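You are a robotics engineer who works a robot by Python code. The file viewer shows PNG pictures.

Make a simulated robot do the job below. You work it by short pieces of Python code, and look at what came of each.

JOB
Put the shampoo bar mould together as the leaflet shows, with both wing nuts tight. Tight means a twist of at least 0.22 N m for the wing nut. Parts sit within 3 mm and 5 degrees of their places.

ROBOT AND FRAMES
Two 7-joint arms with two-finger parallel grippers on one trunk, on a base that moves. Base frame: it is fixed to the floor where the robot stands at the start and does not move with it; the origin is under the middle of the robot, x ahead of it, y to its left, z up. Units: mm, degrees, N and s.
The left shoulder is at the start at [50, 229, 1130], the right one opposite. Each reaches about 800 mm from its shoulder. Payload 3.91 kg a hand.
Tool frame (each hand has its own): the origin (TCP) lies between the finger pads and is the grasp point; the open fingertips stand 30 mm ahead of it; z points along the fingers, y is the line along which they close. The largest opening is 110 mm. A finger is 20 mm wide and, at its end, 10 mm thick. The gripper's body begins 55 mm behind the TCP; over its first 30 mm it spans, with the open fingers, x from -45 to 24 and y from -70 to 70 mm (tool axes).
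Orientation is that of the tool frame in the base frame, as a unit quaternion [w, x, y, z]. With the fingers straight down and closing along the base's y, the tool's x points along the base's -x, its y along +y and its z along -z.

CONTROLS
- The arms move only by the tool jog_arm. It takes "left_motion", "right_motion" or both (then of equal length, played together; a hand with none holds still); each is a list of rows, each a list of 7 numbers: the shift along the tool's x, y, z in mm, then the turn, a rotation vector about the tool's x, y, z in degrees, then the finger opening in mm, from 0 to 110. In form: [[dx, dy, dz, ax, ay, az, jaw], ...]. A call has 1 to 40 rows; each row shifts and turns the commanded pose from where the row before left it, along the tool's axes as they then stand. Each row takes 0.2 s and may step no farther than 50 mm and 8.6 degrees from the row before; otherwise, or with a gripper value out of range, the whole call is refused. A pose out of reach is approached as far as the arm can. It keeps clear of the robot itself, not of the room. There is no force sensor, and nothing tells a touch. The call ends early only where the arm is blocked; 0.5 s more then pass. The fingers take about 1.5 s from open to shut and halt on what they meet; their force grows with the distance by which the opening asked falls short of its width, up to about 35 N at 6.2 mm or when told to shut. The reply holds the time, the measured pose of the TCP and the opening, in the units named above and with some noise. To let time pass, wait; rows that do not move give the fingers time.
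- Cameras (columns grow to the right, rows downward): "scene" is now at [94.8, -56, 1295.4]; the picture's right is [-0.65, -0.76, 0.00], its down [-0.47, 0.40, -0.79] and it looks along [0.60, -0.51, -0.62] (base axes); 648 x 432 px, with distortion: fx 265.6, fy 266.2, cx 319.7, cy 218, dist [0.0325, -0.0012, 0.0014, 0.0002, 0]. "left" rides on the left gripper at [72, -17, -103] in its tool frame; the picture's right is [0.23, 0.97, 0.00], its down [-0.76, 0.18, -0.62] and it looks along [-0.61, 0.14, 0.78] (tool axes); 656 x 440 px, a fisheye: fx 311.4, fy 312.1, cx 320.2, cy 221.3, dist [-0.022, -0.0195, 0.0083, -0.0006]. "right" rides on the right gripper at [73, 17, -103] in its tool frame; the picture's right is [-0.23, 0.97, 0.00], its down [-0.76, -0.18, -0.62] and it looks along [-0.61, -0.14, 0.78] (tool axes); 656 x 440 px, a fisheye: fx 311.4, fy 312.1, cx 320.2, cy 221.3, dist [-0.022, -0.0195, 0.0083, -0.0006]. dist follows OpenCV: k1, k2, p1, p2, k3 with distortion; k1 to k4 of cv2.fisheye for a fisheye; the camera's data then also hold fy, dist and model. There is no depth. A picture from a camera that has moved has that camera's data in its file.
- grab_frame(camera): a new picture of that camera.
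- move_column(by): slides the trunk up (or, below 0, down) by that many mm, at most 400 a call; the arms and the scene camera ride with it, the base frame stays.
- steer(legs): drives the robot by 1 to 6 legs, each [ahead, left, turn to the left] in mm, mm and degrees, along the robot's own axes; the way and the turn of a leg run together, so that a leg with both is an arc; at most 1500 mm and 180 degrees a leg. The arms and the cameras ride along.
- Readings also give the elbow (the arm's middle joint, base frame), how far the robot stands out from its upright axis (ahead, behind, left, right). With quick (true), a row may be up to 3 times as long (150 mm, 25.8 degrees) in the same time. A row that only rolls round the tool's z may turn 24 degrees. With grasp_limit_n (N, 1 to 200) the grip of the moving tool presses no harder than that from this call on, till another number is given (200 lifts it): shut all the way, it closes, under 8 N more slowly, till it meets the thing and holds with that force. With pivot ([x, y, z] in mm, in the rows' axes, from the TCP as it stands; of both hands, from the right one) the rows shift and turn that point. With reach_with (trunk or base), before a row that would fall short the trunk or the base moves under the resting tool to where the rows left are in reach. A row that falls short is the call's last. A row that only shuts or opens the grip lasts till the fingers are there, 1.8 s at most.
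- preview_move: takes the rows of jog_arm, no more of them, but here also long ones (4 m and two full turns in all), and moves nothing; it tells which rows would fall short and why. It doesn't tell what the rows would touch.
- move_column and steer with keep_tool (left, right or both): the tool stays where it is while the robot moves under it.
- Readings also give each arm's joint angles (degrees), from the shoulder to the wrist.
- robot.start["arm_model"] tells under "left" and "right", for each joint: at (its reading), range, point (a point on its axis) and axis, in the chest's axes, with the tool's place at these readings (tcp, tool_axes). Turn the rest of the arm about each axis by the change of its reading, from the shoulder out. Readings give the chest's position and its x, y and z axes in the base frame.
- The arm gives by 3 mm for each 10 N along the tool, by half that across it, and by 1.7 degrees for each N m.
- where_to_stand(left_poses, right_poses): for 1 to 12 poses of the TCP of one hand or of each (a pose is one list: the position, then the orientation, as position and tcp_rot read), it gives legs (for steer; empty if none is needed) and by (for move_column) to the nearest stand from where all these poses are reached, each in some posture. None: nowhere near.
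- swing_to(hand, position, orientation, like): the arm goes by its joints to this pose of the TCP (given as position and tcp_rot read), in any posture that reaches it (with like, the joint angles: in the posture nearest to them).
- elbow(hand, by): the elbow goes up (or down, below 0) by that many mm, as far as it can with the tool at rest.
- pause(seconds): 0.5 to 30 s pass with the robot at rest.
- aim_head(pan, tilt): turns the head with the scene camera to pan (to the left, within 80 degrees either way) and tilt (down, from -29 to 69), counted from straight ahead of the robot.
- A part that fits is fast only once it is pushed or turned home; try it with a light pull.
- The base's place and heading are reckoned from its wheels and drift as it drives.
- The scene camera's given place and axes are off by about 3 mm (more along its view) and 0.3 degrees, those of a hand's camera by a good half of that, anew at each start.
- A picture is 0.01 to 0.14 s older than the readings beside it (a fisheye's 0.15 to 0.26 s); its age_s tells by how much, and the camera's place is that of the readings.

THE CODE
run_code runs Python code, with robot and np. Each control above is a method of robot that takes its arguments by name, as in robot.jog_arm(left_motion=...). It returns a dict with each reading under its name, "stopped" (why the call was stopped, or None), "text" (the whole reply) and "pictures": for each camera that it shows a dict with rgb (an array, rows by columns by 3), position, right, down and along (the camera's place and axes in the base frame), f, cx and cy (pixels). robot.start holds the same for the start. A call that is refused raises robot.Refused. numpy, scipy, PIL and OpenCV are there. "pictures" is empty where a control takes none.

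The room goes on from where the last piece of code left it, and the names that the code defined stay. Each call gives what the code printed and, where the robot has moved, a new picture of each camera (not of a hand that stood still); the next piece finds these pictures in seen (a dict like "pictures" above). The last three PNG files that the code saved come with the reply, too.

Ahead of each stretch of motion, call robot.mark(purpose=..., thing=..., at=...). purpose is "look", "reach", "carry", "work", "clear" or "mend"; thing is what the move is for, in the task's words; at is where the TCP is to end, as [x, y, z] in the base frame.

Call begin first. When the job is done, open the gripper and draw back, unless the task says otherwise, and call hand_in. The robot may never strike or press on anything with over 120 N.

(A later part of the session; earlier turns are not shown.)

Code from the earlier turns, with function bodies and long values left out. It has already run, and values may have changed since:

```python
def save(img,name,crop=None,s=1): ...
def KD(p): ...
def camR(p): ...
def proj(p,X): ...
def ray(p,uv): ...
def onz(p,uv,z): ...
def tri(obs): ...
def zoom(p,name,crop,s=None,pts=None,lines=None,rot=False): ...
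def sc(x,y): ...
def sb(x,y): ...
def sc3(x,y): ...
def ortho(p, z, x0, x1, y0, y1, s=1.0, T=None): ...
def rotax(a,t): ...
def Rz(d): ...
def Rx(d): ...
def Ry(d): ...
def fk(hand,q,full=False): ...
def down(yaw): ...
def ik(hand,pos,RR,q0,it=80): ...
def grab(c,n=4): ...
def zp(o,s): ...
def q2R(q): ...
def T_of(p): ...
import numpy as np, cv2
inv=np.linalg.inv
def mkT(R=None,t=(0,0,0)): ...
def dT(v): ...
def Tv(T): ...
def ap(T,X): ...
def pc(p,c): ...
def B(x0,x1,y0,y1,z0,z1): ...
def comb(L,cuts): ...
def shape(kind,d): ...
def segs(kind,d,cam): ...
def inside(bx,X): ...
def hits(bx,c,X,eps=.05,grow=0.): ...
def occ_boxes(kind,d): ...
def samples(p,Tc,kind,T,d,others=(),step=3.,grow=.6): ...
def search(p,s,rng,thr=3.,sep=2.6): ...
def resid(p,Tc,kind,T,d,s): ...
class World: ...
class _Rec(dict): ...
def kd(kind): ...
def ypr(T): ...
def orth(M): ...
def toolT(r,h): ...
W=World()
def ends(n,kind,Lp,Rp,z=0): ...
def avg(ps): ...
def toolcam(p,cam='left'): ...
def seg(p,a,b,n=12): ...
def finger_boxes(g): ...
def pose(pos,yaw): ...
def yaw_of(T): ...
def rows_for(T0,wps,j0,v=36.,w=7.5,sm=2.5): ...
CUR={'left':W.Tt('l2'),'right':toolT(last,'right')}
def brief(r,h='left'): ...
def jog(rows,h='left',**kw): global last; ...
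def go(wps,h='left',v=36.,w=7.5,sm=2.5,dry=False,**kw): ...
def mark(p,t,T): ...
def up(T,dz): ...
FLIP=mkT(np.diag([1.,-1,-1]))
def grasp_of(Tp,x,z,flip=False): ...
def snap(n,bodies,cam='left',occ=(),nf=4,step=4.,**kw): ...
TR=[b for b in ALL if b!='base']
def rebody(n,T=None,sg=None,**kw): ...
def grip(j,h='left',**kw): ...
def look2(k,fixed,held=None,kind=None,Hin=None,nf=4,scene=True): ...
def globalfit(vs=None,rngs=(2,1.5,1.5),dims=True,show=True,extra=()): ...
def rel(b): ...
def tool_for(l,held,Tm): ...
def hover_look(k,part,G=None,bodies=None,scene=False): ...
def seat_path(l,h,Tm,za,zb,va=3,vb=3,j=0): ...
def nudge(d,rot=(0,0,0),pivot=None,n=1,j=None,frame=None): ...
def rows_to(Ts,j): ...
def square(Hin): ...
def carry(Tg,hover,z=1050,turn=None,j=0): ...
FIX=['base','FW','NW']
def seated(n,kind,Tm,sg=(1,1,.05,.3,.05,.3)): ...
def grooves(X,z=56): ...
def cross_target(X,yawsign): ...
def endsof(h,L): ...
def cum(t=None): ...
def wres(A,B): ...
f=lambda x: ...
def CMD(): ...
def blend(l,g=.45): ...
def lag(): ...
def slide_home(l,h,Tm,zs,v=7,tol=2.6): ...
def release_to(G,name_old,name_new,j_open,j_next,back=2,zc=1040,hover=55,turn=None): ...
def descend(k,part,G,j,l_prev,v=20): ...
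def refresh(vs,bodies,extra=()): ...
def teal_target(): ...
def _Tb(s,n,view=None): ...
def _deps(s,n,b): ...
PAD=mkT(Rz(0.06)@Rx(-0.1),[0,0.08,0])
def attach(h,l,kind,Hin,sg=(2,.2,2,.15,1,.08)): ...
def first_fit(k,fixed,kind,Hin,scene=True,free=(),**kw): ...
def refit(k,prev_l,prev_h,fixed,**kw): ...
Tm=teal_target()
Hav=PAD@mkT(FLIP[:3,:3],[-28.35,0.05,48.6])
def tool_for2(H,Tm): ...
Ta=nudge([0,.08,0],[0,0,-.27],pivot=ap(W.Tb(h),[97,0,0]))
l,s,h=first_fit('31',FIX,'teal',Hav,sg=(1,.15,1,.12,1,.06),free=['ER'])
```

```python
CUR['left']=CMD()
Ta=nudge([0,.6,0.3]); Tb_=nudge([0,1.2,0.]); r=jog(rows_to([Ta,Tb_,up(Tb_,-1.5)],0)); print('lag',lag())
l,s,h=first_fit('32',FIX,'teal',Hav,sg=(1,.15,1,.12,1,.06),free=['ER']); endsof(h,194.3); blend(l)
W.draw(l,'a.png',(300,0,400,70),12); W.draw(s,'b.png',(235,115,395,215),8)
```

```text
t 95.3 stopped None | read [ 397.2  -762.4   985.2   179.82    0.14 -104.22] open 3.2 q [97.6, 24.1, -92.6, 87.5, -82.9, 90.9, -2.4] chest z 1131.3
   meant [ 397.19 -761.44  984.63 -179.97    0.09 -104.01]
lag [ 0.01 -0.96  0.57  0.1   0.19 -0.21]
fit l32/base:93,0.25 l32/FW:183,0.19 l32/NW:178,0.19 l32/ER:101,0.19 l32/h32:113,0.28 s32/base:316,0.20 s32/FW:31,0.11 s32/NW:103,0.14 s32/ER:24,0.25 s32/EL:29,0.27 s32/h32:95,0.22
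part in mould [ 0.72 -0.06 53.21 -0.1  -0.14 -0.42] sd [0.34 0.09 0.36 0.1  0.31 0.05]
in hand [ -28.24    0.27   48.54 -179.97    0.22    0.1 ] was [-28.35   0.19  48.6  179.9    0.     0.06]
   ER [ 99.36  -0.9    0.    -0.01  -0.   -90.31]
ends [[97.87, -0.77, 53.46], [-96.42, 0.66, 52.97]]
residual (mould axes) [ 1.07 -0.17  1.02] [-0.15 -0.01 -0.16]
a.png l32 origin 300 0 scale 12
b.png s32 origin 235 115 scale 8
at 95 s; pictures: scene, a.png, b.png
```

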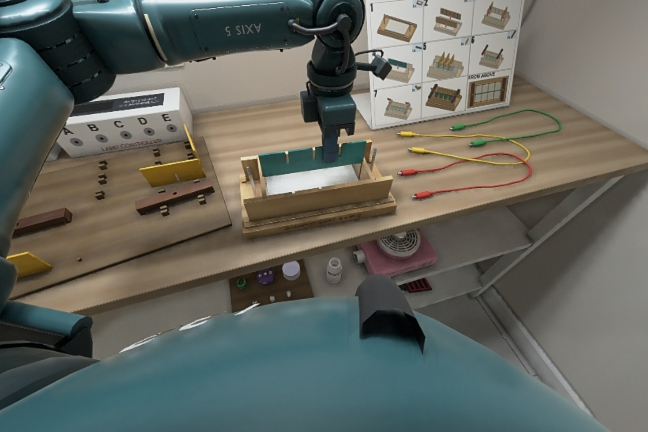

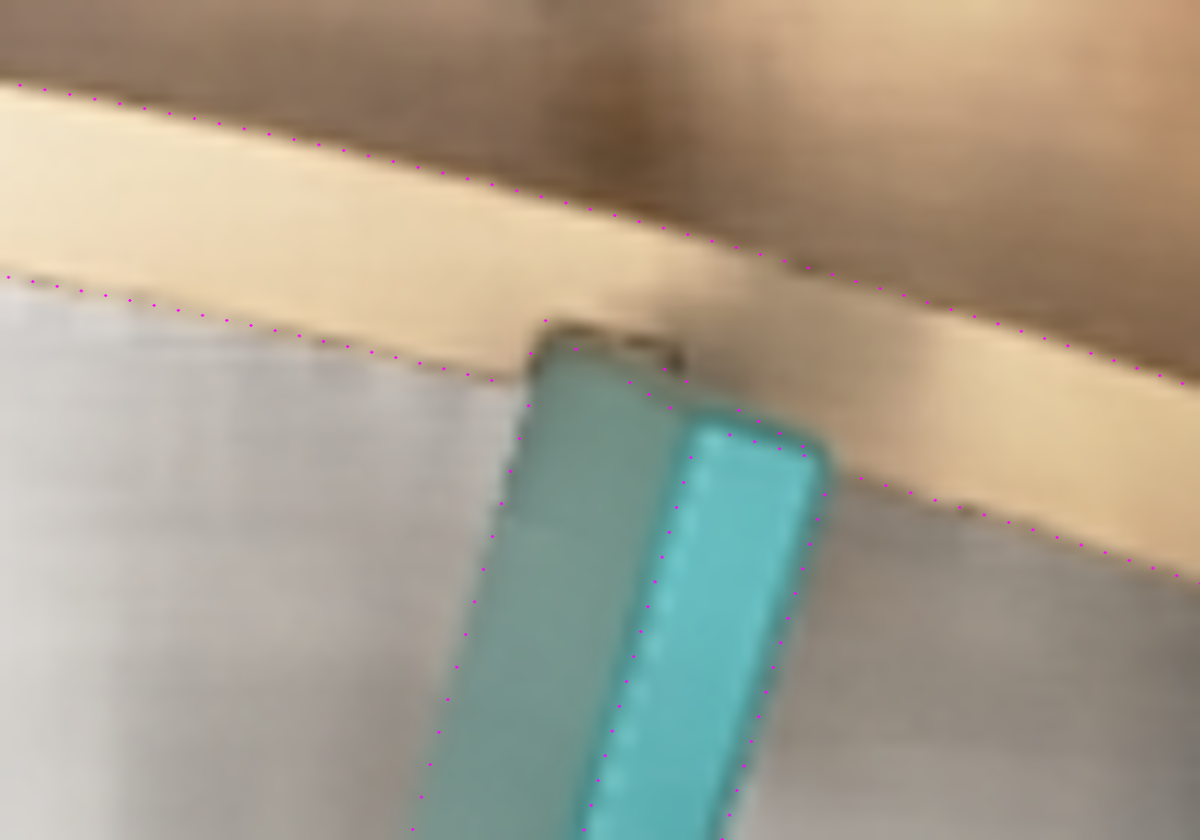

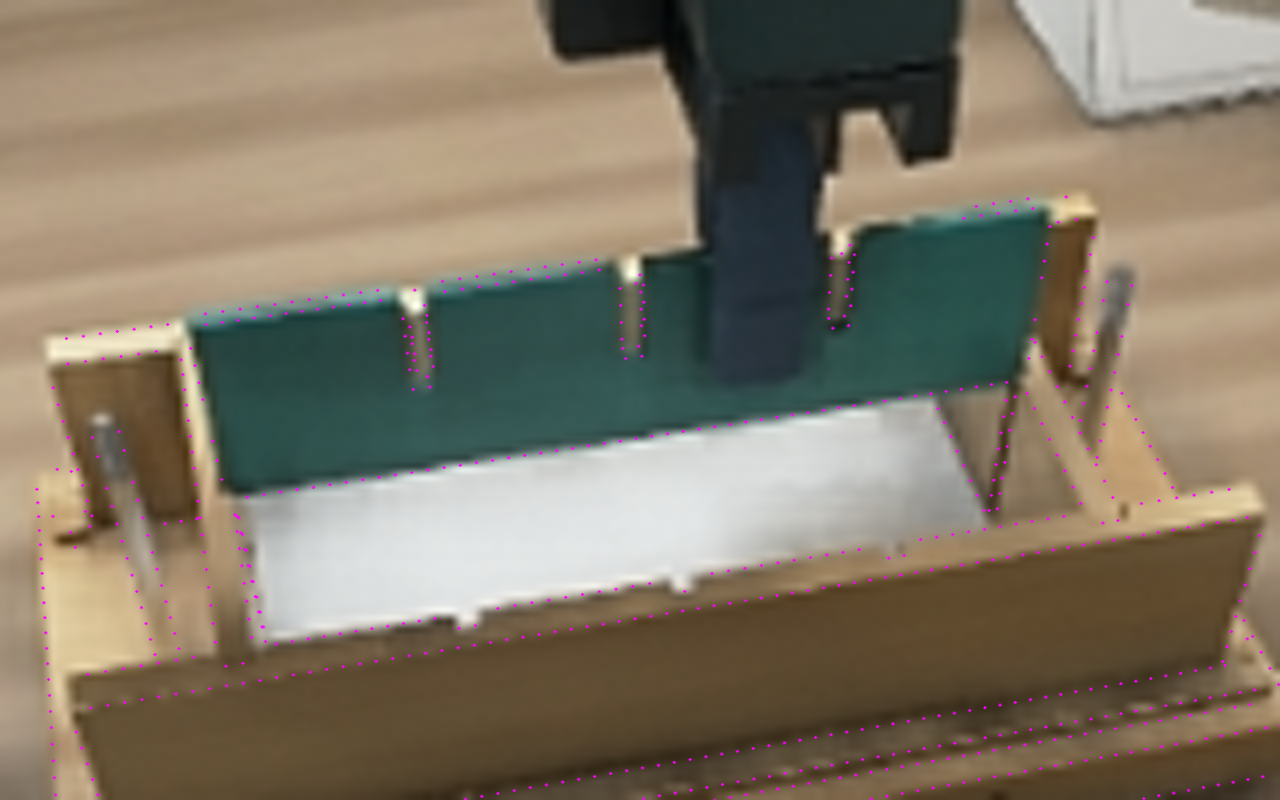

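```python
blend(l,.8); Tm2=mkT(Rz(-.35),[.4,-.2,0])
ok=True
for z in (45,7.5):
    r=go([(tool_for2(Hav,mkT(None,[0,0,z])@Tm2),0,6)],sm=1.5); e=lag(); print(z,e)
    if e[2]>2.6 or abs(e[3:5]).max()>.7: ok=False; break
if ok: r=jog([[0,0,2,0,0,0,0],[0,0,2,0,0,0,0]]); print(lag())
l,s,h=first_fit('33',FIX,'teal',Hav,sg=(1,.15,1,.12,1,.06),free=['ER','FW','NW']); endsof(h,194.3); blend(l,0)
W.draw(l,'a.png',(170,0,520,290),3); W.draw(s,'b.png',(235,115,395,215),8)
```

```text
residual (mould axes) [ 1.07 -0.17  1.02] [-0.15 -0.01 -0.16]
t 96.3 stopped None | read [ 396.3  -762.8   976.5   179.91    0.07 -104.22] open 3.2 q [96.8, 24.3, -93.0, 87.9, -83.7, 90.0, -2.3] chest z 1131.4
   meant [ 396.44 -762.08  977.54 -179.9    -0.   -104.14]
45 [-0.49 -1.52 -0.22  0.14  0.29 -0.21]
t 98.4 stopped None | read [ 397.1  -762.8   939.    179.79   -0.27 -104.22] open 3.2 q [93.3, 24.5, -94.8, 88.2, -86.7, 86.5, -2.2] chest z 1131.4
   meant [ 396.44 -762.08  940.04 -179.9    -0.   -104.14]
7.5 [ 0.23 -1.51 -0.22 -0.16  0.49 -0.21]
t 99.2 stopped None | read [ 396.8  -763.    938.9  -179.98   -0.16 -104.22] open 3.2 q [93.2, 24.4, -94.8, 88.2, -87.0, 86.4, -2.1] chest z 1131.5
   meant [ 396.45 -762.08  936.04 -179.9    -0.   -104.14]
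[-0.09 -1.7   3.68 -0.11  0.24 -0.21]
fit l33/base:91,0.20 l33/FW:175,0.18 l33/NW:217,0.14 l33/ER:139,0.19 l33/h33:110,0.29 s33/base:309,0.18 s33/FW:83,0.10 s33/NW:103,0.10 s33/ER:27,0.11 s33/EL:27,0.16 s33/h33:74,0.54
part in mould [ 0.95  0.49  6.16  0.13 -0.99 -0.44] sd [0.5  0.1  0.54 0.1  0.49 0.05]
in hand [ -27.68    0.23   48.36 -179.99    0.62    0.09] was [-28.35   0.19  48.6  179.9    0.     0.06]
   ER [ 99.08  -0.82   0.     0.    -0.   -90.3 ]
   FW [ 0.04 57.16  0.   -0.01  0.   -0.14]
   NW [  0.02 -57.13   0.01  -0.03   0.01 179.73]
ends [[98.09, -0.25, 7.83], [-96.18, 1.24, 4.48]]
residual (mould axes) [0.44 0.45 3.41] [-0.1  -0.37 -0.19]
a.png l33 origin 170 0 scale 3
b.png s33 origin 235 115 scale 8
at 99 s; pictures: scene, left, a.png, b.png
```

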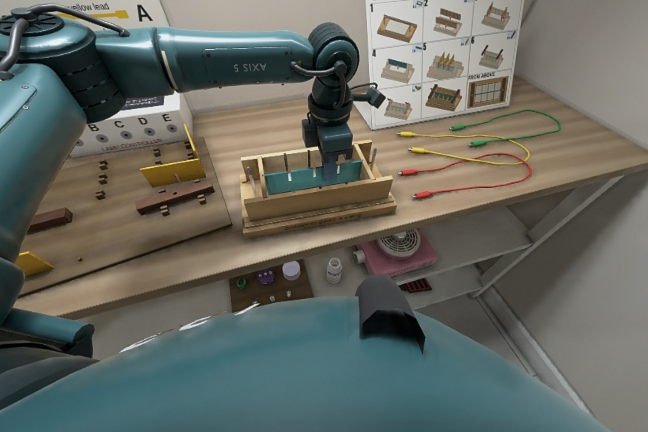

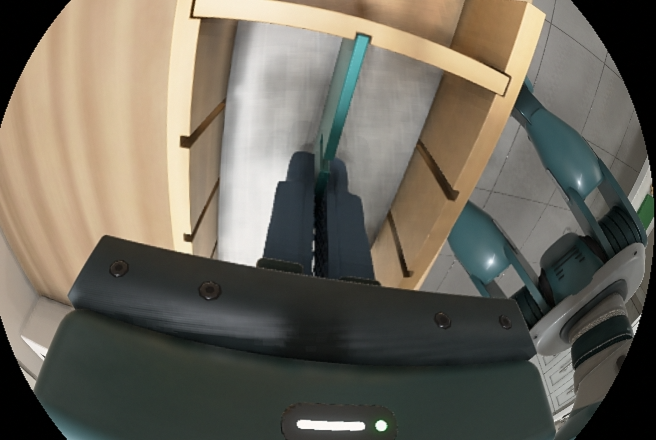

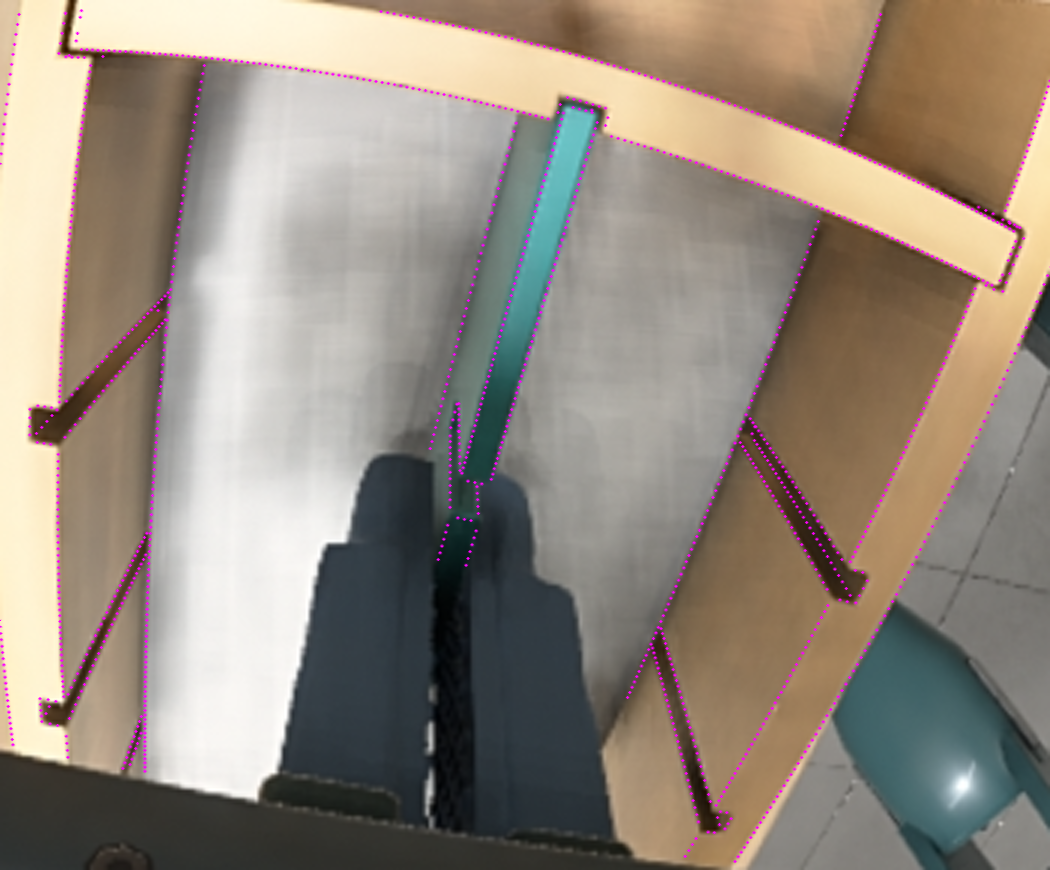

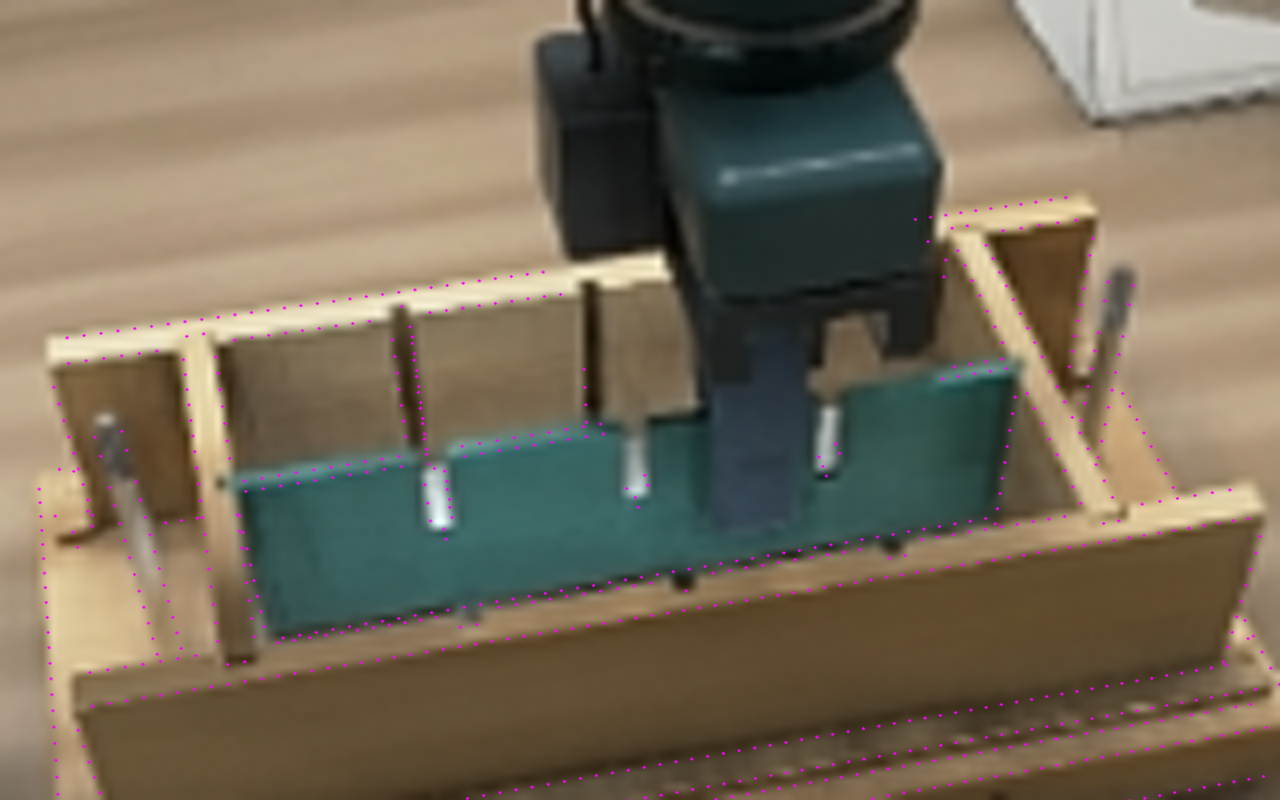

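```python
seated('TD','teal',mkT(Rz(-.4),[.5,.3,5.8]),(1,1,.2,.2,.05,.3)); FIX.append('TD')
G=grasp_of(W.Tb('y2'),-17,49); print(ypr(G),ypr(inv(G)@W.Tb('y2')))
r=release_to(G,'long divider','cross divider',16,22,back=3.3)
l=hover_look('34','y2')
snap('s34',FIX,'scene',nf=4); refresh(['s34'],['FW','NW','ER','EL','TD']); W.draw('s34','b.png',(220,125,410,245),7)
```

```text
[ 569.68 -470.81  918.31 -180.      0.    -99.72] [ 17.   0.  49. 180.   0.   0.]
t 99.9 stopped None | read [ 395.5  -762.4   938.5  -179.89   -0.23 -104.22] open 16.2 q [93.2, 24.5, -94.9, 88.5, -87.1, 86.2, -1.9] chest z 1131.3
   meant [ 396.88 -761.29  938.52 -179.78    0.01 -104.01]
t 104.2 stopped None | read [ 570.6  -472.8   973.7   179.59    0.05  -99.82] open 21.2 q [100.3, 71.6, -96.4, 95.5, -86.3, 93.3, -37.5] chest z 1126.1
   meant [ 569.68 -470.81  973.31 -180.      0.    -99.72]
fit l34/y2:140,0.17 l34/y3:142,0.13 l34/b2:138,0.28 l34/tray:138,0.15
tool [ 570.32 -472.61  974.42  179.79    0.03  -99.89] tool-meant [ 1.67 -0.93 -1.11 -0.21 -0.03  0.17] v [ 1.23  0.6  -0.17 -0.03  0.12  0.  ]
part in tool [  15.39    0.5   105.1  -179.79    0.03   -0.17]
a.png l34 origin 20 0 scale 2
FW [ 0.33 57.14  0.   -0.    0.   -0.02] [0.46 0.54 0.05 0.1  0.05 0.24]
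NW [  0.2  -56.83   0.     0.    -0.   179.91] [0.52 0.32 0.05 0.1  0.05 0.17]
ER [ 99.33  -0.76   0.    -0.01  -0.   -90.49] [0.9  0.47 0.05 0.2  0.05 0.28]
EL [-98.7   -0.3   -0.     0.    -0.    89.75] [1.   0.47 0.05 0.2  0.05 0.28]
TD [ 0.52  0.31  5.8  -0.   -0.   -0.4 ] [0.67 0.65 0.2  0.2  0.05 0.28]
b.png s34 origin 220 125 scale 7
at 104 s; pictures: scene, left, a.png, b.png
```

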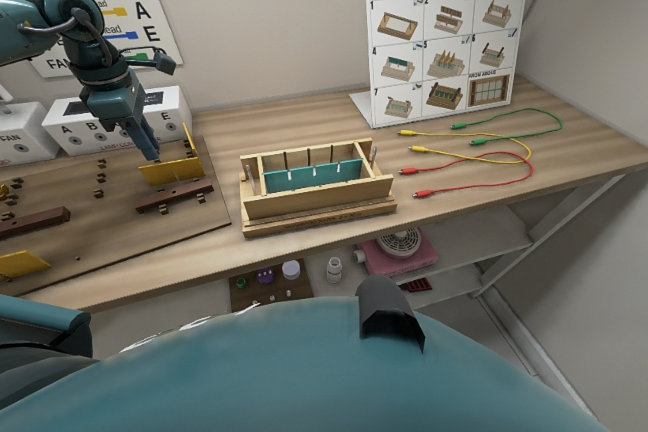

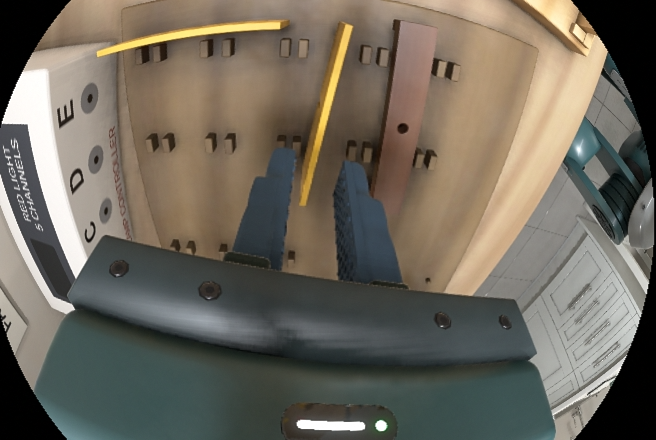

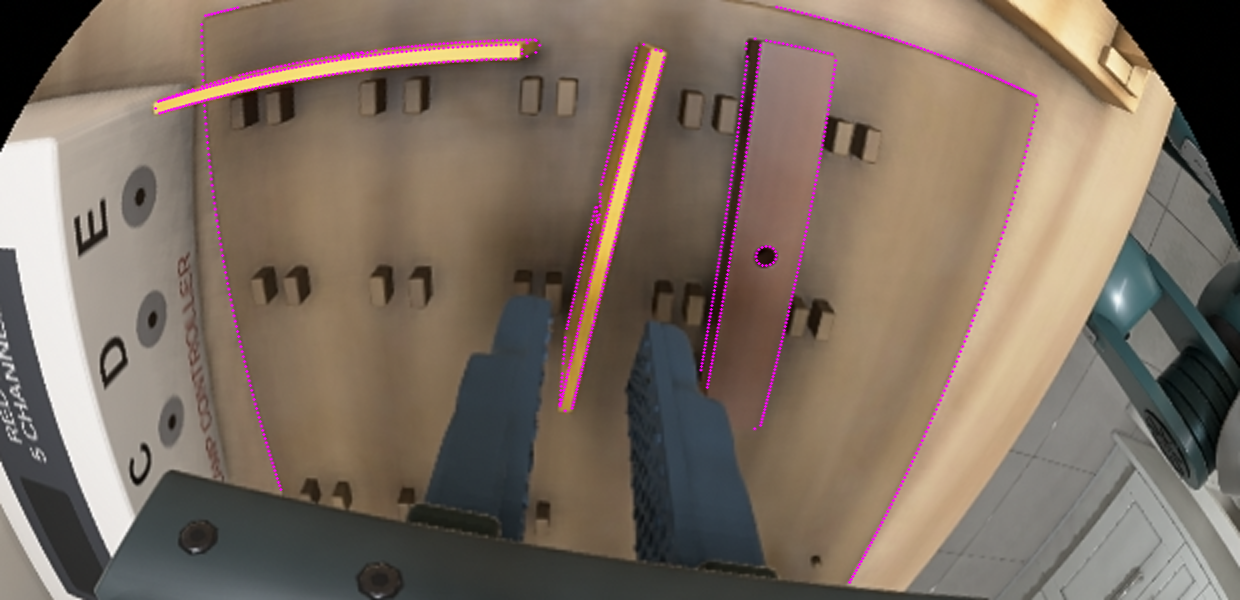

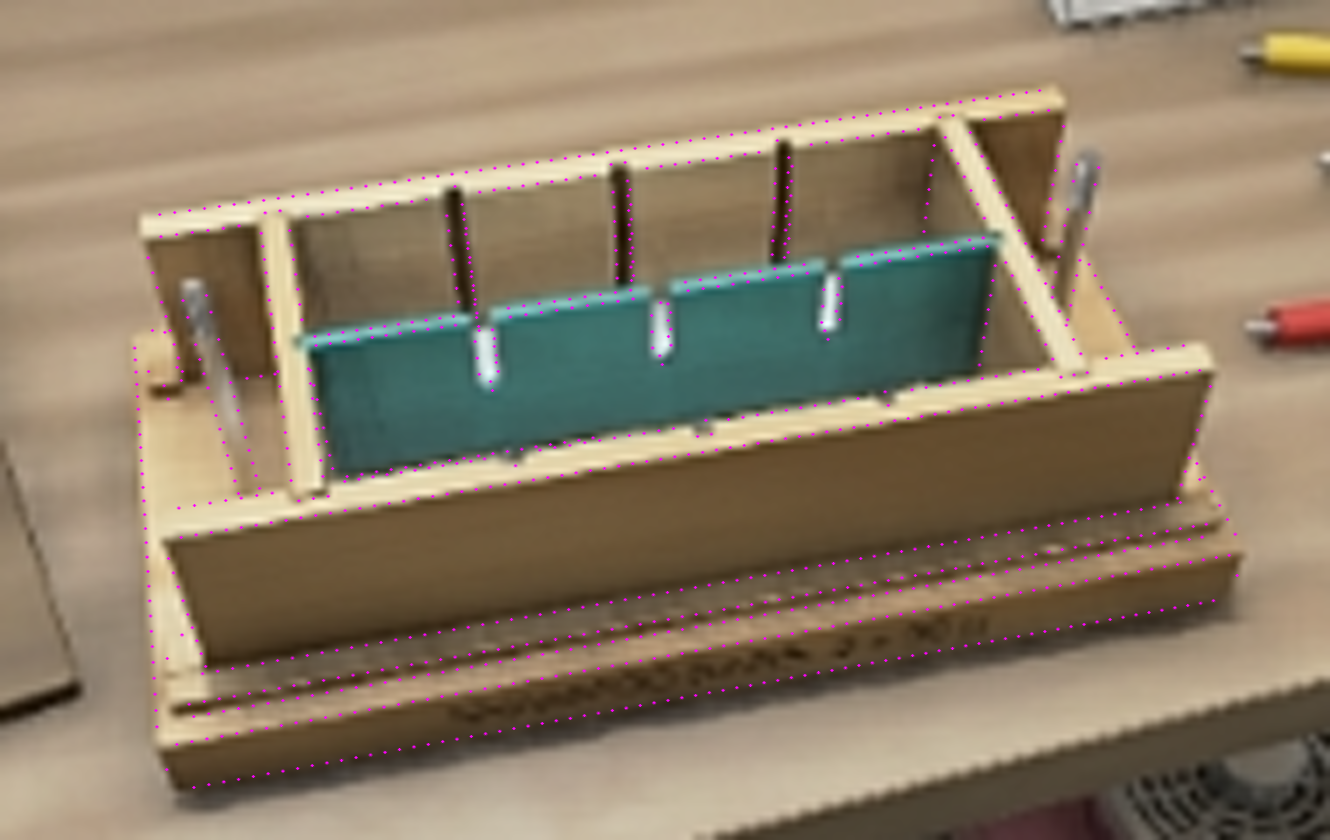

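```python
l,Hin,ok=descend('35','y2',G,18,'l34')
assert ok and abs(Hin[1,3])<1.6
r=grip(0); assert r['left_opening']>1
Hin=PAD@square(Hin)
def yel_target(k,sign):
    X=k*W.dims()['pitch']; Tm=cross_target(X,sign); t=ap(rel('TD'),[X,0,50]); print('teal slot',t)
    Tm[1,3]=t[1]; Tm[0,3]=.65*Tm[0,3]+.35*t[0]; return Tm
Tm=yel_target(1,1); Tg=W.Tb('base')@Tm@inv(Hin); print(ypr(Tm),ypr(Tg))
mark('carry','cross divider',up(Tg,6))
r=carry(Tg,61,z=1045); TR.remove('y2')
l,s,h=first_fit('36',FIX,'yel',Hin,sg=(.8,.15,1,.12,.3,.06),free=['FW','NW','TD','ER']); endsof(h,110.1); blend(l); Tm=yel_target(1,1)
W.draw(l,'a.png',(100,0,560,290),3); W.draw(s,'b.png',(220,95,410,245),6)
```

```text
residual (mould axes) [1.6  1.05 1.11] [-0.22  0.01 -0.17]
t 105.6 stopped None | read [ 569.1  -472.2   917.5   179.59    0.05  -99.82] open 18.5 q [93.9, 71.9, -98.3, 96.0, -89.1, 85.5, -37.4] chest z 1126.1
   meant [ 569.68 -470.81  918.31 -180.      0.    -99.72]
fit l35/y2:196,0.25 l35/y3:192,0.07 l35/b2:168,0.23 l35/tray:134,0.16
part in tool [  16.84    0.64   49.86 -179.73    0.01   -0.1 ]
t 106.4 stopped None | read [ 569.   -472.1   917.5  -179.75   -0.06  -99.98] open 3.1 q [93.9, 72.2, -98.3, 96.5, -89.4, 85.1, -37.2] chest z 1126.1
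   meant [ 569.42 -469.76  917.64 -179.87   -0.02  -99.62]
grooves [48.83 56.29 56.  ] [ 48.7  -56.07  56.  ] gap 112.35466303768324
teal slot [49.02 -0.02 55.8 ]
[48.85 -0.02  0.    0.    0.   89.93] [ 375.52 -777.52  933.8  -179.9    -0.    -13.86]
t 111.0 stopped None | read [ 374.1  -777.9   995.4   179.97    0.23  -13.67] open 3.1 q [102.1, 20.3, -96.6, 86.6, -78.4, 88.4, 90.3] chest z 1129.3
   meant [ 375.52 -777.52  994.8  -179.9    -0.    -13.86]
fit l36/base:216,0.28 l36/FW:153,0.32 l36/NW:233,0.23 l36/ER:100,0.10 l36/EL:88,0.30 l36/TD:221,0.13 l36/h36:116,0.18 s36/base:310,0.45 s36/FW:124,0.14 s36/NW:103,0.18 s36/ER:26,0.05 s36/EL:27,0.24 s36/TD:94,0.41 s36/h36:18,0.06
part in mould [49.33 -1.07 61.71  0.21 -0.05 89.85] sd [0.29 0.09 0.72 0.09 0.27 0.06]
in hand [  16.83    0.41   48.3  -179.98    0.09    0.09] was [ 16.84   0.18  49.86 179.9    0.     0.06]
   FW [ 0.4  56.88  0.    0.    0.    0.13]
   NW [   0.61  -57.26    0.      0.01   -0.02 -179.87]
   TD [ 0.54 -0.3   5.85  0.07  0.   -0.01]
   ER [ 99.51  -0.27  -0.    -0.02  -0.   -90.21]
ends [[49.48, 53.98, 61.75], [49.18, -56.12, 61.66]]
residual (mould axes) [ 0.3  -1.02 -0.84] [-0.04  0.09 -0.06]
grooves [48.9  56.15 56.  ] [ 49.13 -56.31  55.99] gap 112.46002404349484
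teal slot [49.04 -0.37 55.84]
a.png l36 origin 100 0 scale 3
b.png s36 origin 220 95 scale 6
at 111 s; pictures: scene, left, a.png, b.png
```

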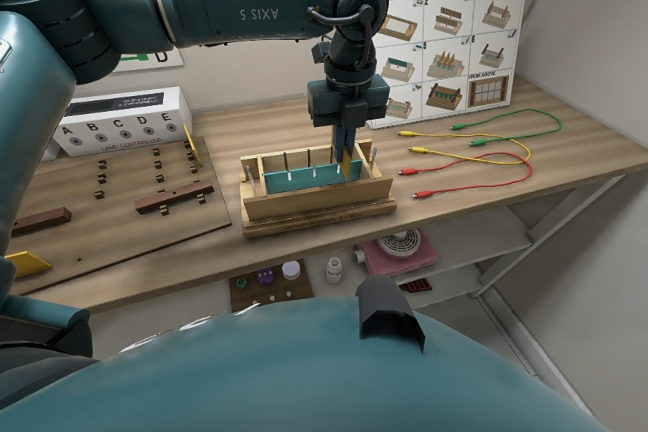

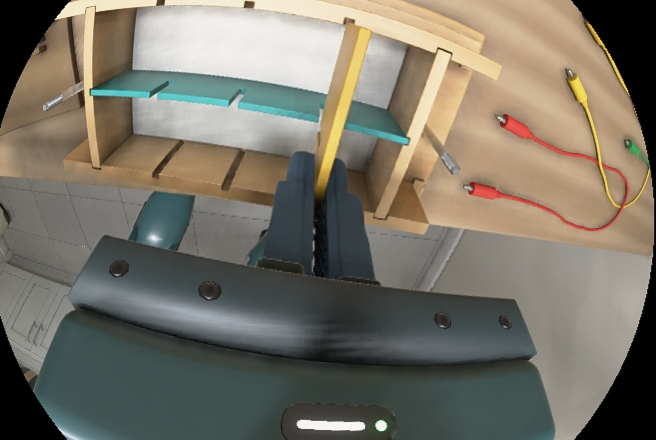

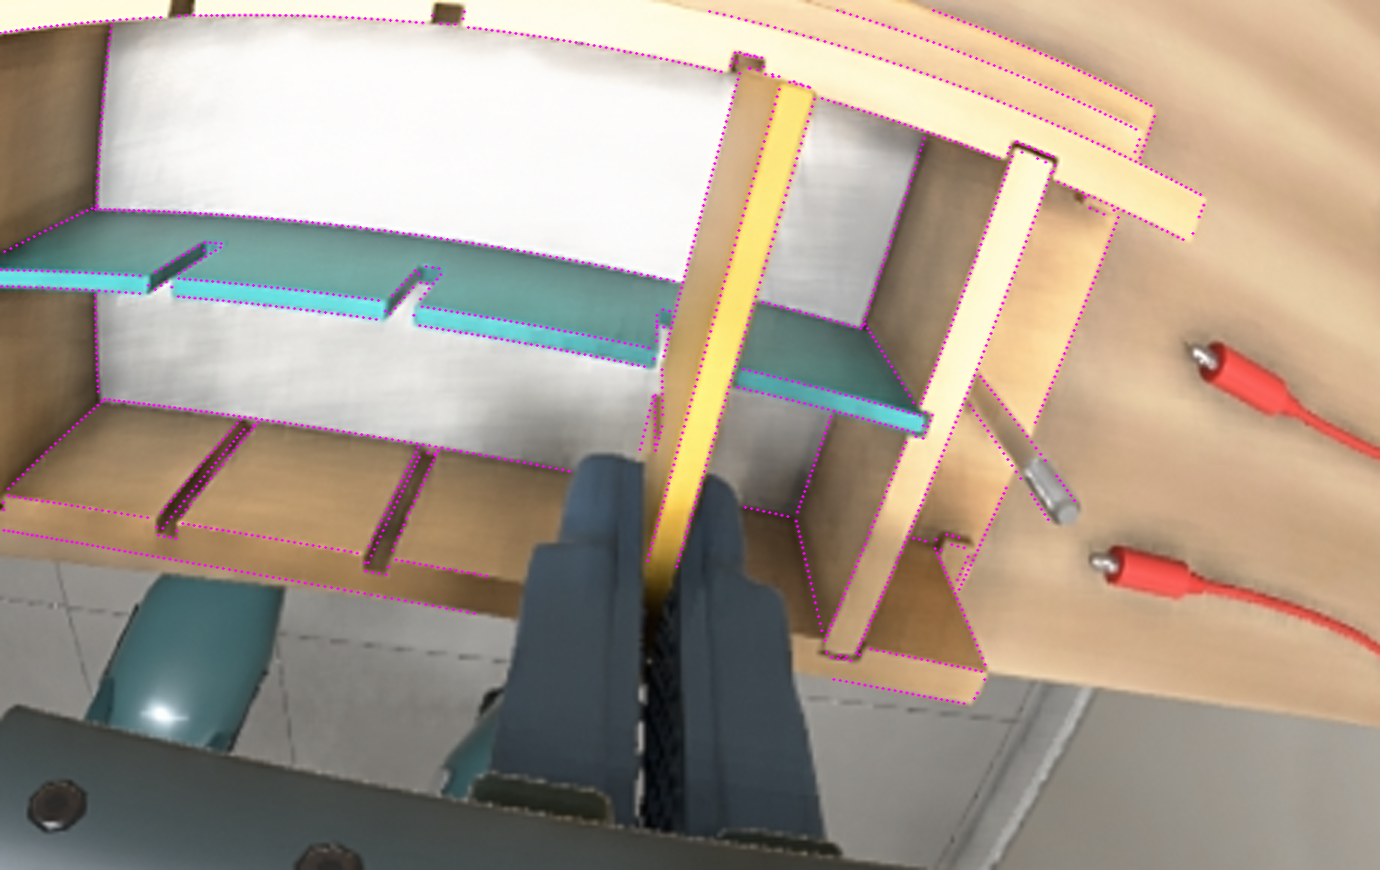

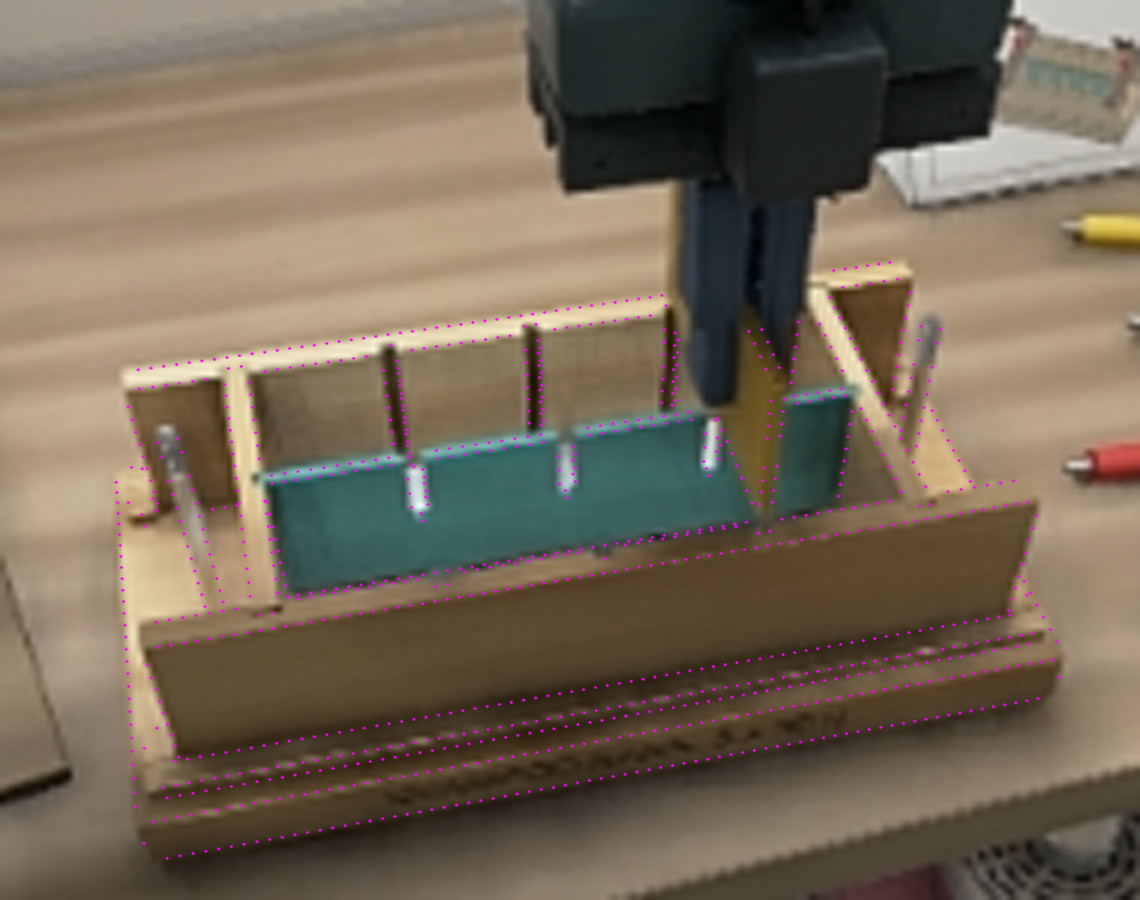

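```python
b0=W.Tb('base').copy(); bx0=W.x['b:base'].copy()
W.solve(['l36','s36','s34'],['b:'+b for b in FIX+[h]]+['v:l36','v:s36','v:s34'],rngs=(2,1.5),sep=3.2)
print('base change',ypr(inv(b0)@W.Tb('base')),W.sd['b:base'])
for b in FIX[1:]+[h]: print(b,ypr(rel(b)))
Tm=yel_target(1,1); endsof(h,110.1); blend(l,.6); print(W.x['v:l36'],W.x['v:s36'])
```

```text
fit l36/base:213,0.18 l36/FW:153,0.31 l36/NW:233,0.25 l36/ER:100,0.09 l36/EL:87,0.11 l36/TD:223,0.13 l36/h36:116,0.16 s36/base:311,0.45 s36/FW:129,0.14 s36/NW:103,0.19 s36/ER:26,0.08 s36/EL:32,0.22 s36/TD:96,0.39 s36/h36:19,0.07 s34/base:314,0.15 s34/FW:148,0.14 s34/NW:103,0.11 s34/ER:27,0.11 s34/EL:33,0.17 s34/TD:76,0.22
base change [ 0.49 -0.3  -0.08 -0.    0.01  0.27] [0.4  0.39 0.39 0.02 0.02 0.07]
FW [ 0.52 57.07  0.   -0.    0.   -0.06]
NW [  0.32 -57.11   0.01   0.    -0.02 179.92]
ER [ 99.46  -0.16  -0.    -0.01  -0.   -90.36]
EL [-98.86   0.34   0.    -0.    -0.    89.97]
TD [ 0.41 -0.16  5.87  0.07  0.   -0.21]
h36 [49.21 -1.06 61.81  0.18 -0.05 89.66]
grooves [49.02 56.19 56.  ] [ 48.85 -56.34  55.99] gap 112.53477974753784
teal slot [48.91 -0.4  55.87]
ends [[49.54, 53.99, 61.85], [48.88, -56.11, 61.76]]
residual (mould axes) [ 0.69 -1.09 -0.8 ] [-0.05  0.08  0.02]
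[-0.27 -0.08 -0.32 -0.01 -0.05  0.07] [ 0.18  0.1   0.03 -0.    0.02 -0.04]
at 111 s; pictures: none, as the robot has not moved
```

```python
Hy=inv(W.Tt(l))@W.Tb(h)
def seat2(H,Tm,za,zb,va=1.5,vb=2.2,j=0):
    return go([(tool_for2(H,mkT(None,[0,0,za])@Tm),j,va),(tool_for2(H,mkT(None,[0,0,zb])@Tm),j,vb)],sm=1)
SGH=(.5,.15,.6,.12,.2,.06)
r=seat2(Hy,Tm,61,57.6)
l,s,h=first_fit('37',FIX,'yel',Hy,sg=SGH,free=['FW','NW','TD']); endsof(h,110.1); blend(l); Tm=yel_target(1,1)
W.draw(l,'a.png',(290,0,400,160),6)
```

```text
t 112.0 stopped None | read [ 376.   -779.8   990.5   179.97    0.23  -13.67] open 3.1 q [101.7, 20.2, -96.8, 86.3, -78.7, 88.1, 90.1] chest z 1129.3
   meant [ 375.07 -777.75  989.81  179.99    0.09  -13.58]
fit l37/base:221,0.30 l37/FW:151,0.37 l37/NW:226,0.21 l37/ER:99,0.13 l37/EL:90,0.16 l37/TD:228,0.14 l37/h37:116,0.17 s37/base:311,0.40 s37/FW:129,0.12 s37/NW:103,0.15 s37/ER:26,0.07 s37/EL:32,0.20 s37/TD:93,0.45 s37/h37:19,0.14
part in mould [49.3   0.37 59.35  0.09  0.11 89.93] sd [0.25 0.08 0.52 0.08 0.19 0.06]
in hand [  16.82    0.37   47.9  -179.99    0.04    0.09] was [  16.84    0.42   48.33 -179.98    0.09    0.09]
   FW [ 0.51 57.39 -0.   -0.    0.   -0.26]
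   NW [  0.02 -56.94   0.01  -0.     0.   179.72]
   TD [ 0.37  0.09  5.86  0.02 -0.   -0.45]
ends [[49.37, 55.42, 59.24], [49.23, -54.68, 59.45]]
residual (mould axes) [0.93 0.18 0.86] [-0.09  0.15  0.02]
grooves [49.01 56.35 56.  ] [ 48.52 -56.35  56.01] gap 112.69645855017114
teal slot [48.86 -0.31 55.86]
a.png l37 origin 290 0 scale 6
at 112 s; pictures: scene, left, a.png
```

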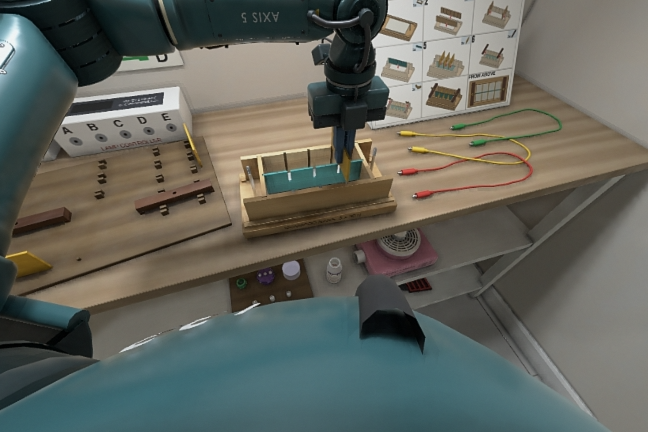

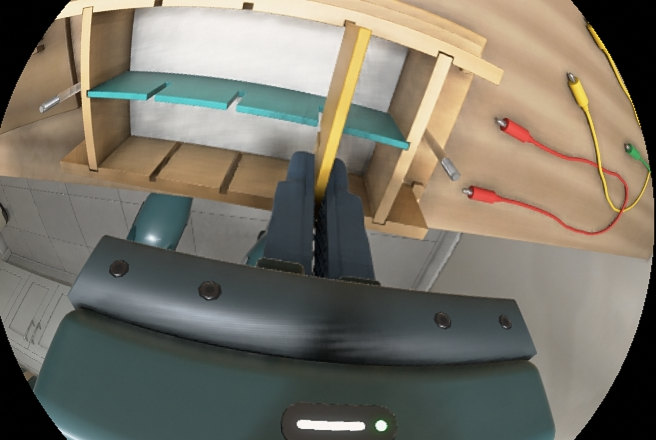

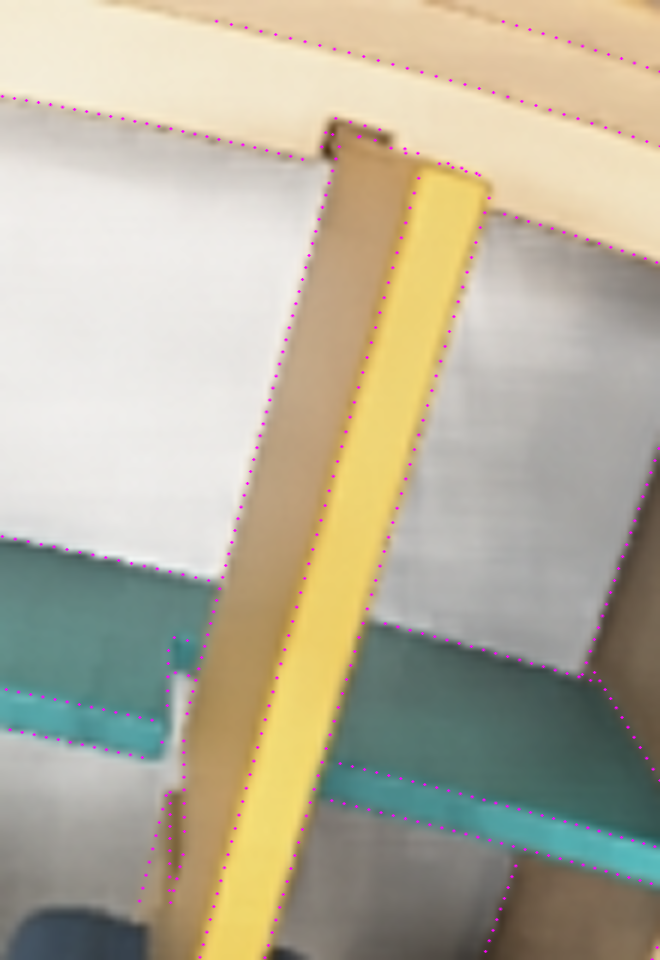

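```python
W.x['b:base']=bx0.copy()
_av=World.add_view
def add_view(s,n,p,cam,bodies,pre=False,g=None,sg=(.9,.9,.9,.18,.18,.18),occ=(),tools=()): _av(s,n,p,cam,bodies,pre,g,sg,occ,tools)
World.add_view=add_view
for n in('l36','l37','s36','s37'): W.sg['v:'+n]=np.array([.9,.9,.9,.18,.18,.18])
W.solve(['l36','l37','s36','s37'],['v:l36','v:l37','v:s36','v:s37'],rngs=(3,2),only=FIX,verbose=False)
refresh(['l36','l37','s37','s34'],FIX[1:],[h,'h36'])
print(W.x['v:l36'],W.x['v:l37'],W.x['v:s37'])
Tm=yel_target(1,1); endsof(h,110.1); blend(l,.6)
```

```text
FW [ 0.34 57.24 -0.   -0.    0.   -0.12] [0.18 0.13 0.05 0.1  0.05 0.05]
NW [  0.2  -57.07   0.02  -0.01   0.   179.88] [0.12 0.12 0.05 0.09 0.04 0.05]
ER [ 99.45  -0.11  -0.    -0.02  -0.   -90.35] [0.18 0.2  0.05 0.19 0.05 0.09]
EL [-98.92  -0.17   0.    -0.02  -0.    89.93] [0.3  0.23 0.05 0.19 0.05 0.14]
TD [ 0.36 -0.06  5.89  0.04 -0.   -0.28] [0.16 0.09 0.16 0.1  0.05 0.05]
h37 [49.31  0.35 59.4   0.1   0.1  90.09] [0.25 0.08 0.52 0.08 0.19 0.06]
h36 [49.13 -0.95 61.93  0.15  0.02 89.6 ] [0.29 0.09 0.74 0.09 0.27 0.06]
[-0.54 -0.42 -0.73 -0.08 -0.23  0.35] [-0.09  0.87 -0.1  -0.01  0.04 -0.05] [-0.12  0.03  0.    0.02 -0.01 -0.01]
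grooves [48.84 56.32 56.  ] [ 48.69 -56.34  56.02] gap 112.6594394949965
teal slot [48.86 -0.32 55.89]
ends [[49.22, 55.4, 59.31], [49.39, -54.7, 59.49]]
residual (mould axes) [0.4  0.23 0.98] [-0.07  0.14 -0.08]
at 112 s; pictures: none, as the robot has not moved
```

```python
CUR['left']=CMD(); print(lag())
Ta=nudge([-.48,-.45,-.6]); r=jog(rows_to([Ta,up(Ta,-1.5),up(Ta,-3.7),up(Ta,-5.5),up(Ta,-5.5)],0)); print('lag',lag())
l,s,h=first_fit('38',FIX,'yel',Hy,sg=SGH,free=['FW','NW','TD']); endsof(h,110.1); blend(l); Tm=yel_target(1,1)
W.draw(l,'a.png',(290,0,400,160),6)
```

```text
[ 0.2  -2.29  0.22  0.07  0.15 -0.07]
t 113.2 stopped None | read [ 374.5  -777.8   985.    179.97    0.23  -13.67] open 3.1 q [101.2, 20.3, -97.1, 86.7, -79.2, 87.5, 90.3] chest z 1129.3
   meant [ 375.48 -776.93  984.18  179.94    0.06  -13.59]
lag [-0.98 -0.87  0.82  0.07  0.15 -0.07]
fit l38/base:222,0.18 l38/FW:156,0.31 l38/NW:229,0.20 l38/ER:106,0.11 l38/EL:93,0.11 l38/TD:235,0.14 l38/h38:116,0.18 s38/base:310,0.35 s38/FW:125,0.11 s38/NW:103,0.16 s38/ER:26,0.06 s38/EL:32,0.29 s38/TD:94,0.44 s38/h38:19,0.23
part in mould [49.14 -0.52 53.4   0.14  0.05 90.08] sd [0.26 0.08 0.52 0.09 0.19 0.05]
in hand [  16.83    0.37   47.9  -179.99    0.04    0.09] was [  16.84    0.42   48.33 -179.98    0.09    0.09]
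   FW [ 0.35 57.22 -0.   -0.    0.   -0.13]
   NW [  0.1  -57.31   0.01  -0.02   0.   179.88]
   TD [ 0.39 -0.05  5.89  0.04  0.   -0.31]
ends [[49.06, 54.53, 53.35], [49.21, -55.57, 53.45]]
residual (mould axes) [ 0.74 -0.24  1.08] [-0.03  0.19 -0.09]
grooves [48.85 56.28 56.  ] [ 48.6  -56.59  56.01] gap 112.87279659141333
teal slot [48.89 -0.35 55.89]
a.png l38 origin 290 0 scale 6
at 113 s; pictures: scene, left, a.png
```

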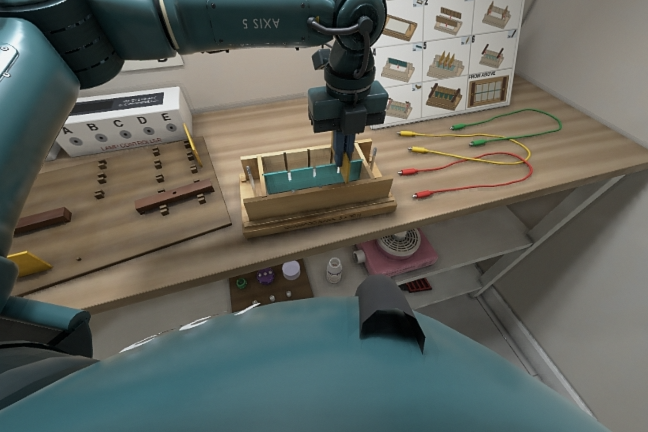

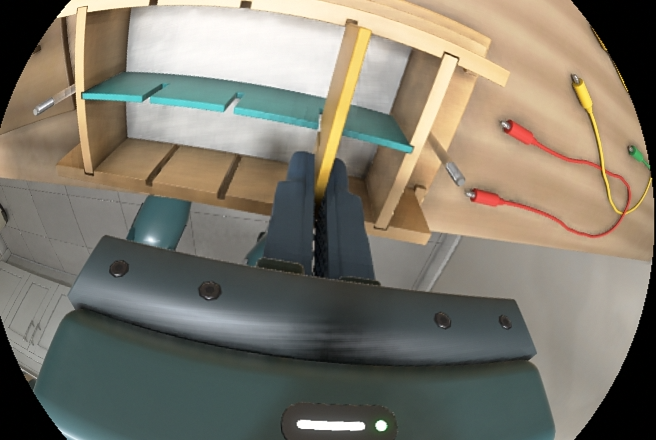

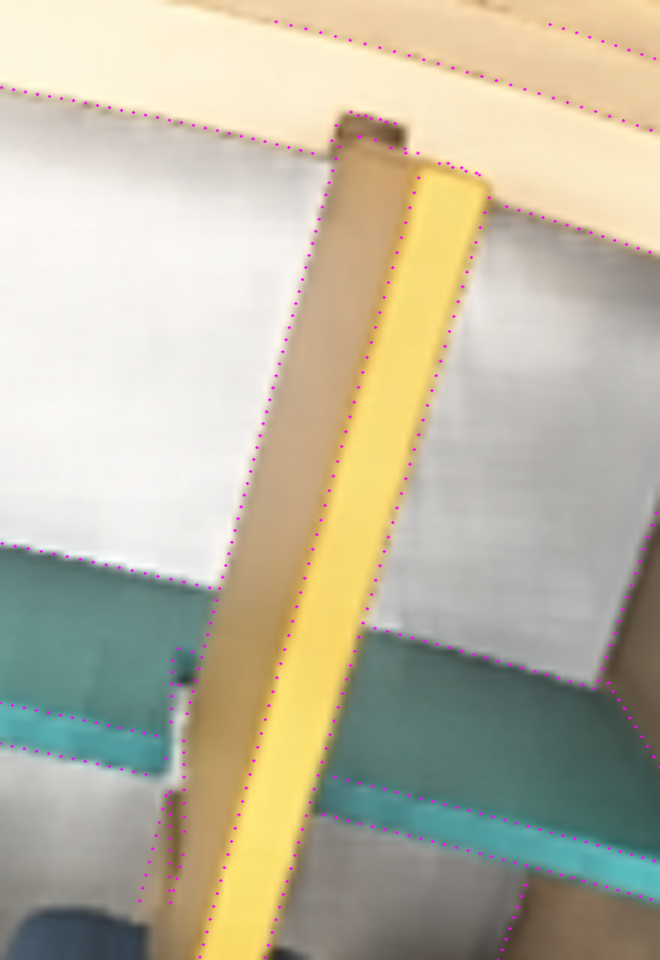

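```python
def vdown(dz,d=(0,0),v=6):
    CUR['left']=CMD(); T=nudge([d[0],d[1],-dz]); return go([(T,0,v)],sm=1.5)
def push_home(zc,stops,d=(0,0)):
    e0=lag()
    for z in stops:
        vdown(zc-z,d); d=(0,0); zc=z; e=lag(); print(z,e)
        if e[2]-e0[2]>2.2 or abs(e[3:5]-e0[3:5]).max()>.6: print('held up'); return False
    jog([[0,0,2,0,0,0,0],[0,0,2,0,0,0,0]]); print(lag()); return True
ok=push_home(rel(h)[2,3],[26.5,7],(-.15,.1))
l,s,h=first_fit('39',FIX,'yel',Hy,sg=SGH,free=['FW','NW','TD']); endsof(h,110.1); blend(l,0)
W.draw(l,'a.png',(100,0,560,290),3); W.draw(s,'b.png',(235,115,395,215),8)
```

```text
t 114.7 stopped None | read [ 375.8  -778.7   957.9   179.97    0.23  -13.67] open 3.1 q [98.7, 20.4, -98.6, 87.2, -81.4, 85.0, 90.6] chest z 1129.3
   meant [ 375.62 -776.81  957.28  179.94    0.06  -13.59]
26.5 [ 0.18 -1.89  0.62  0.07  0.15 -0.07]
t 116.0 stopped None | read [ 375.2  -778.5   939.9  -179.89    0.01  -13.78] open 3.1 q [97.0, 20.2, -99.6, 87.5, -83.1, 83.2, 91.0] chest z 1129.3
   meant [ 375.62 -776.81  937.78  179.94    0.06  -13.59]
7 [-0.42 -1.69  2.12  0.15 -0.09 -0.19]
t 116.7 stopped None | read [ 375.4  -778.3   939.8   179.9    -0.13  -13.67] open 3.1 q [96.9, 20.4, -99.6, 87.6, -83.3, 83.0, 91.0] chest z 1130.1
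   meant [ 375.61 -776.82  933.78  179.94    0.06  -13.59]
[-0.21 -1.48  6.02 -0.09 -0.18 -0.07]
fit l39/base:236,0.19 l39/FW:189,0.28 l39/NW:207,0.20 l39/ER:133,0.11 l39/EL:81,0.08 l39/TD:313,0.16 l39/h39:100,0.21 s39/base:305,0.30 s39/FW:66,0.08 s39/NW:100,0.25 s39/ER:16,0.07 s39/EL:27,0.22 s39/TD:63,0.35 s39/h39:5,0.42
part in mould [48.97 -0.2   6.4  -0.09 -0.27 90.1 ] sd [0.29 0.08 0.52 0.09 0.19 0.06]
in hand [  16.62    0.33   47.89 -179.96    0.05    0.07] was [  16.84    0.42   48.33 -179.98    0.09    0.09]
   FW [ 0.14 57.22  0.   -0.    0.   -0.17]
   NW [  0.18 -57.26   0.01  -0.02   0.01 179.95]
   TD [-0.   -0.26  5.99  0.    0.   -0.36]
ends [[48.87, 54.85, 6.65], [49.06, -55.25, 6.14]]
residual (mould axes) [ 0.54 -0.06  4.38] [ 0.28 -0.07 -0.08]
a.png l39 origin 100 0 scale 3
b.png s39 origin 235 115 scale 8
at 117 s; pictures: scene, left, a.png, b.png
```

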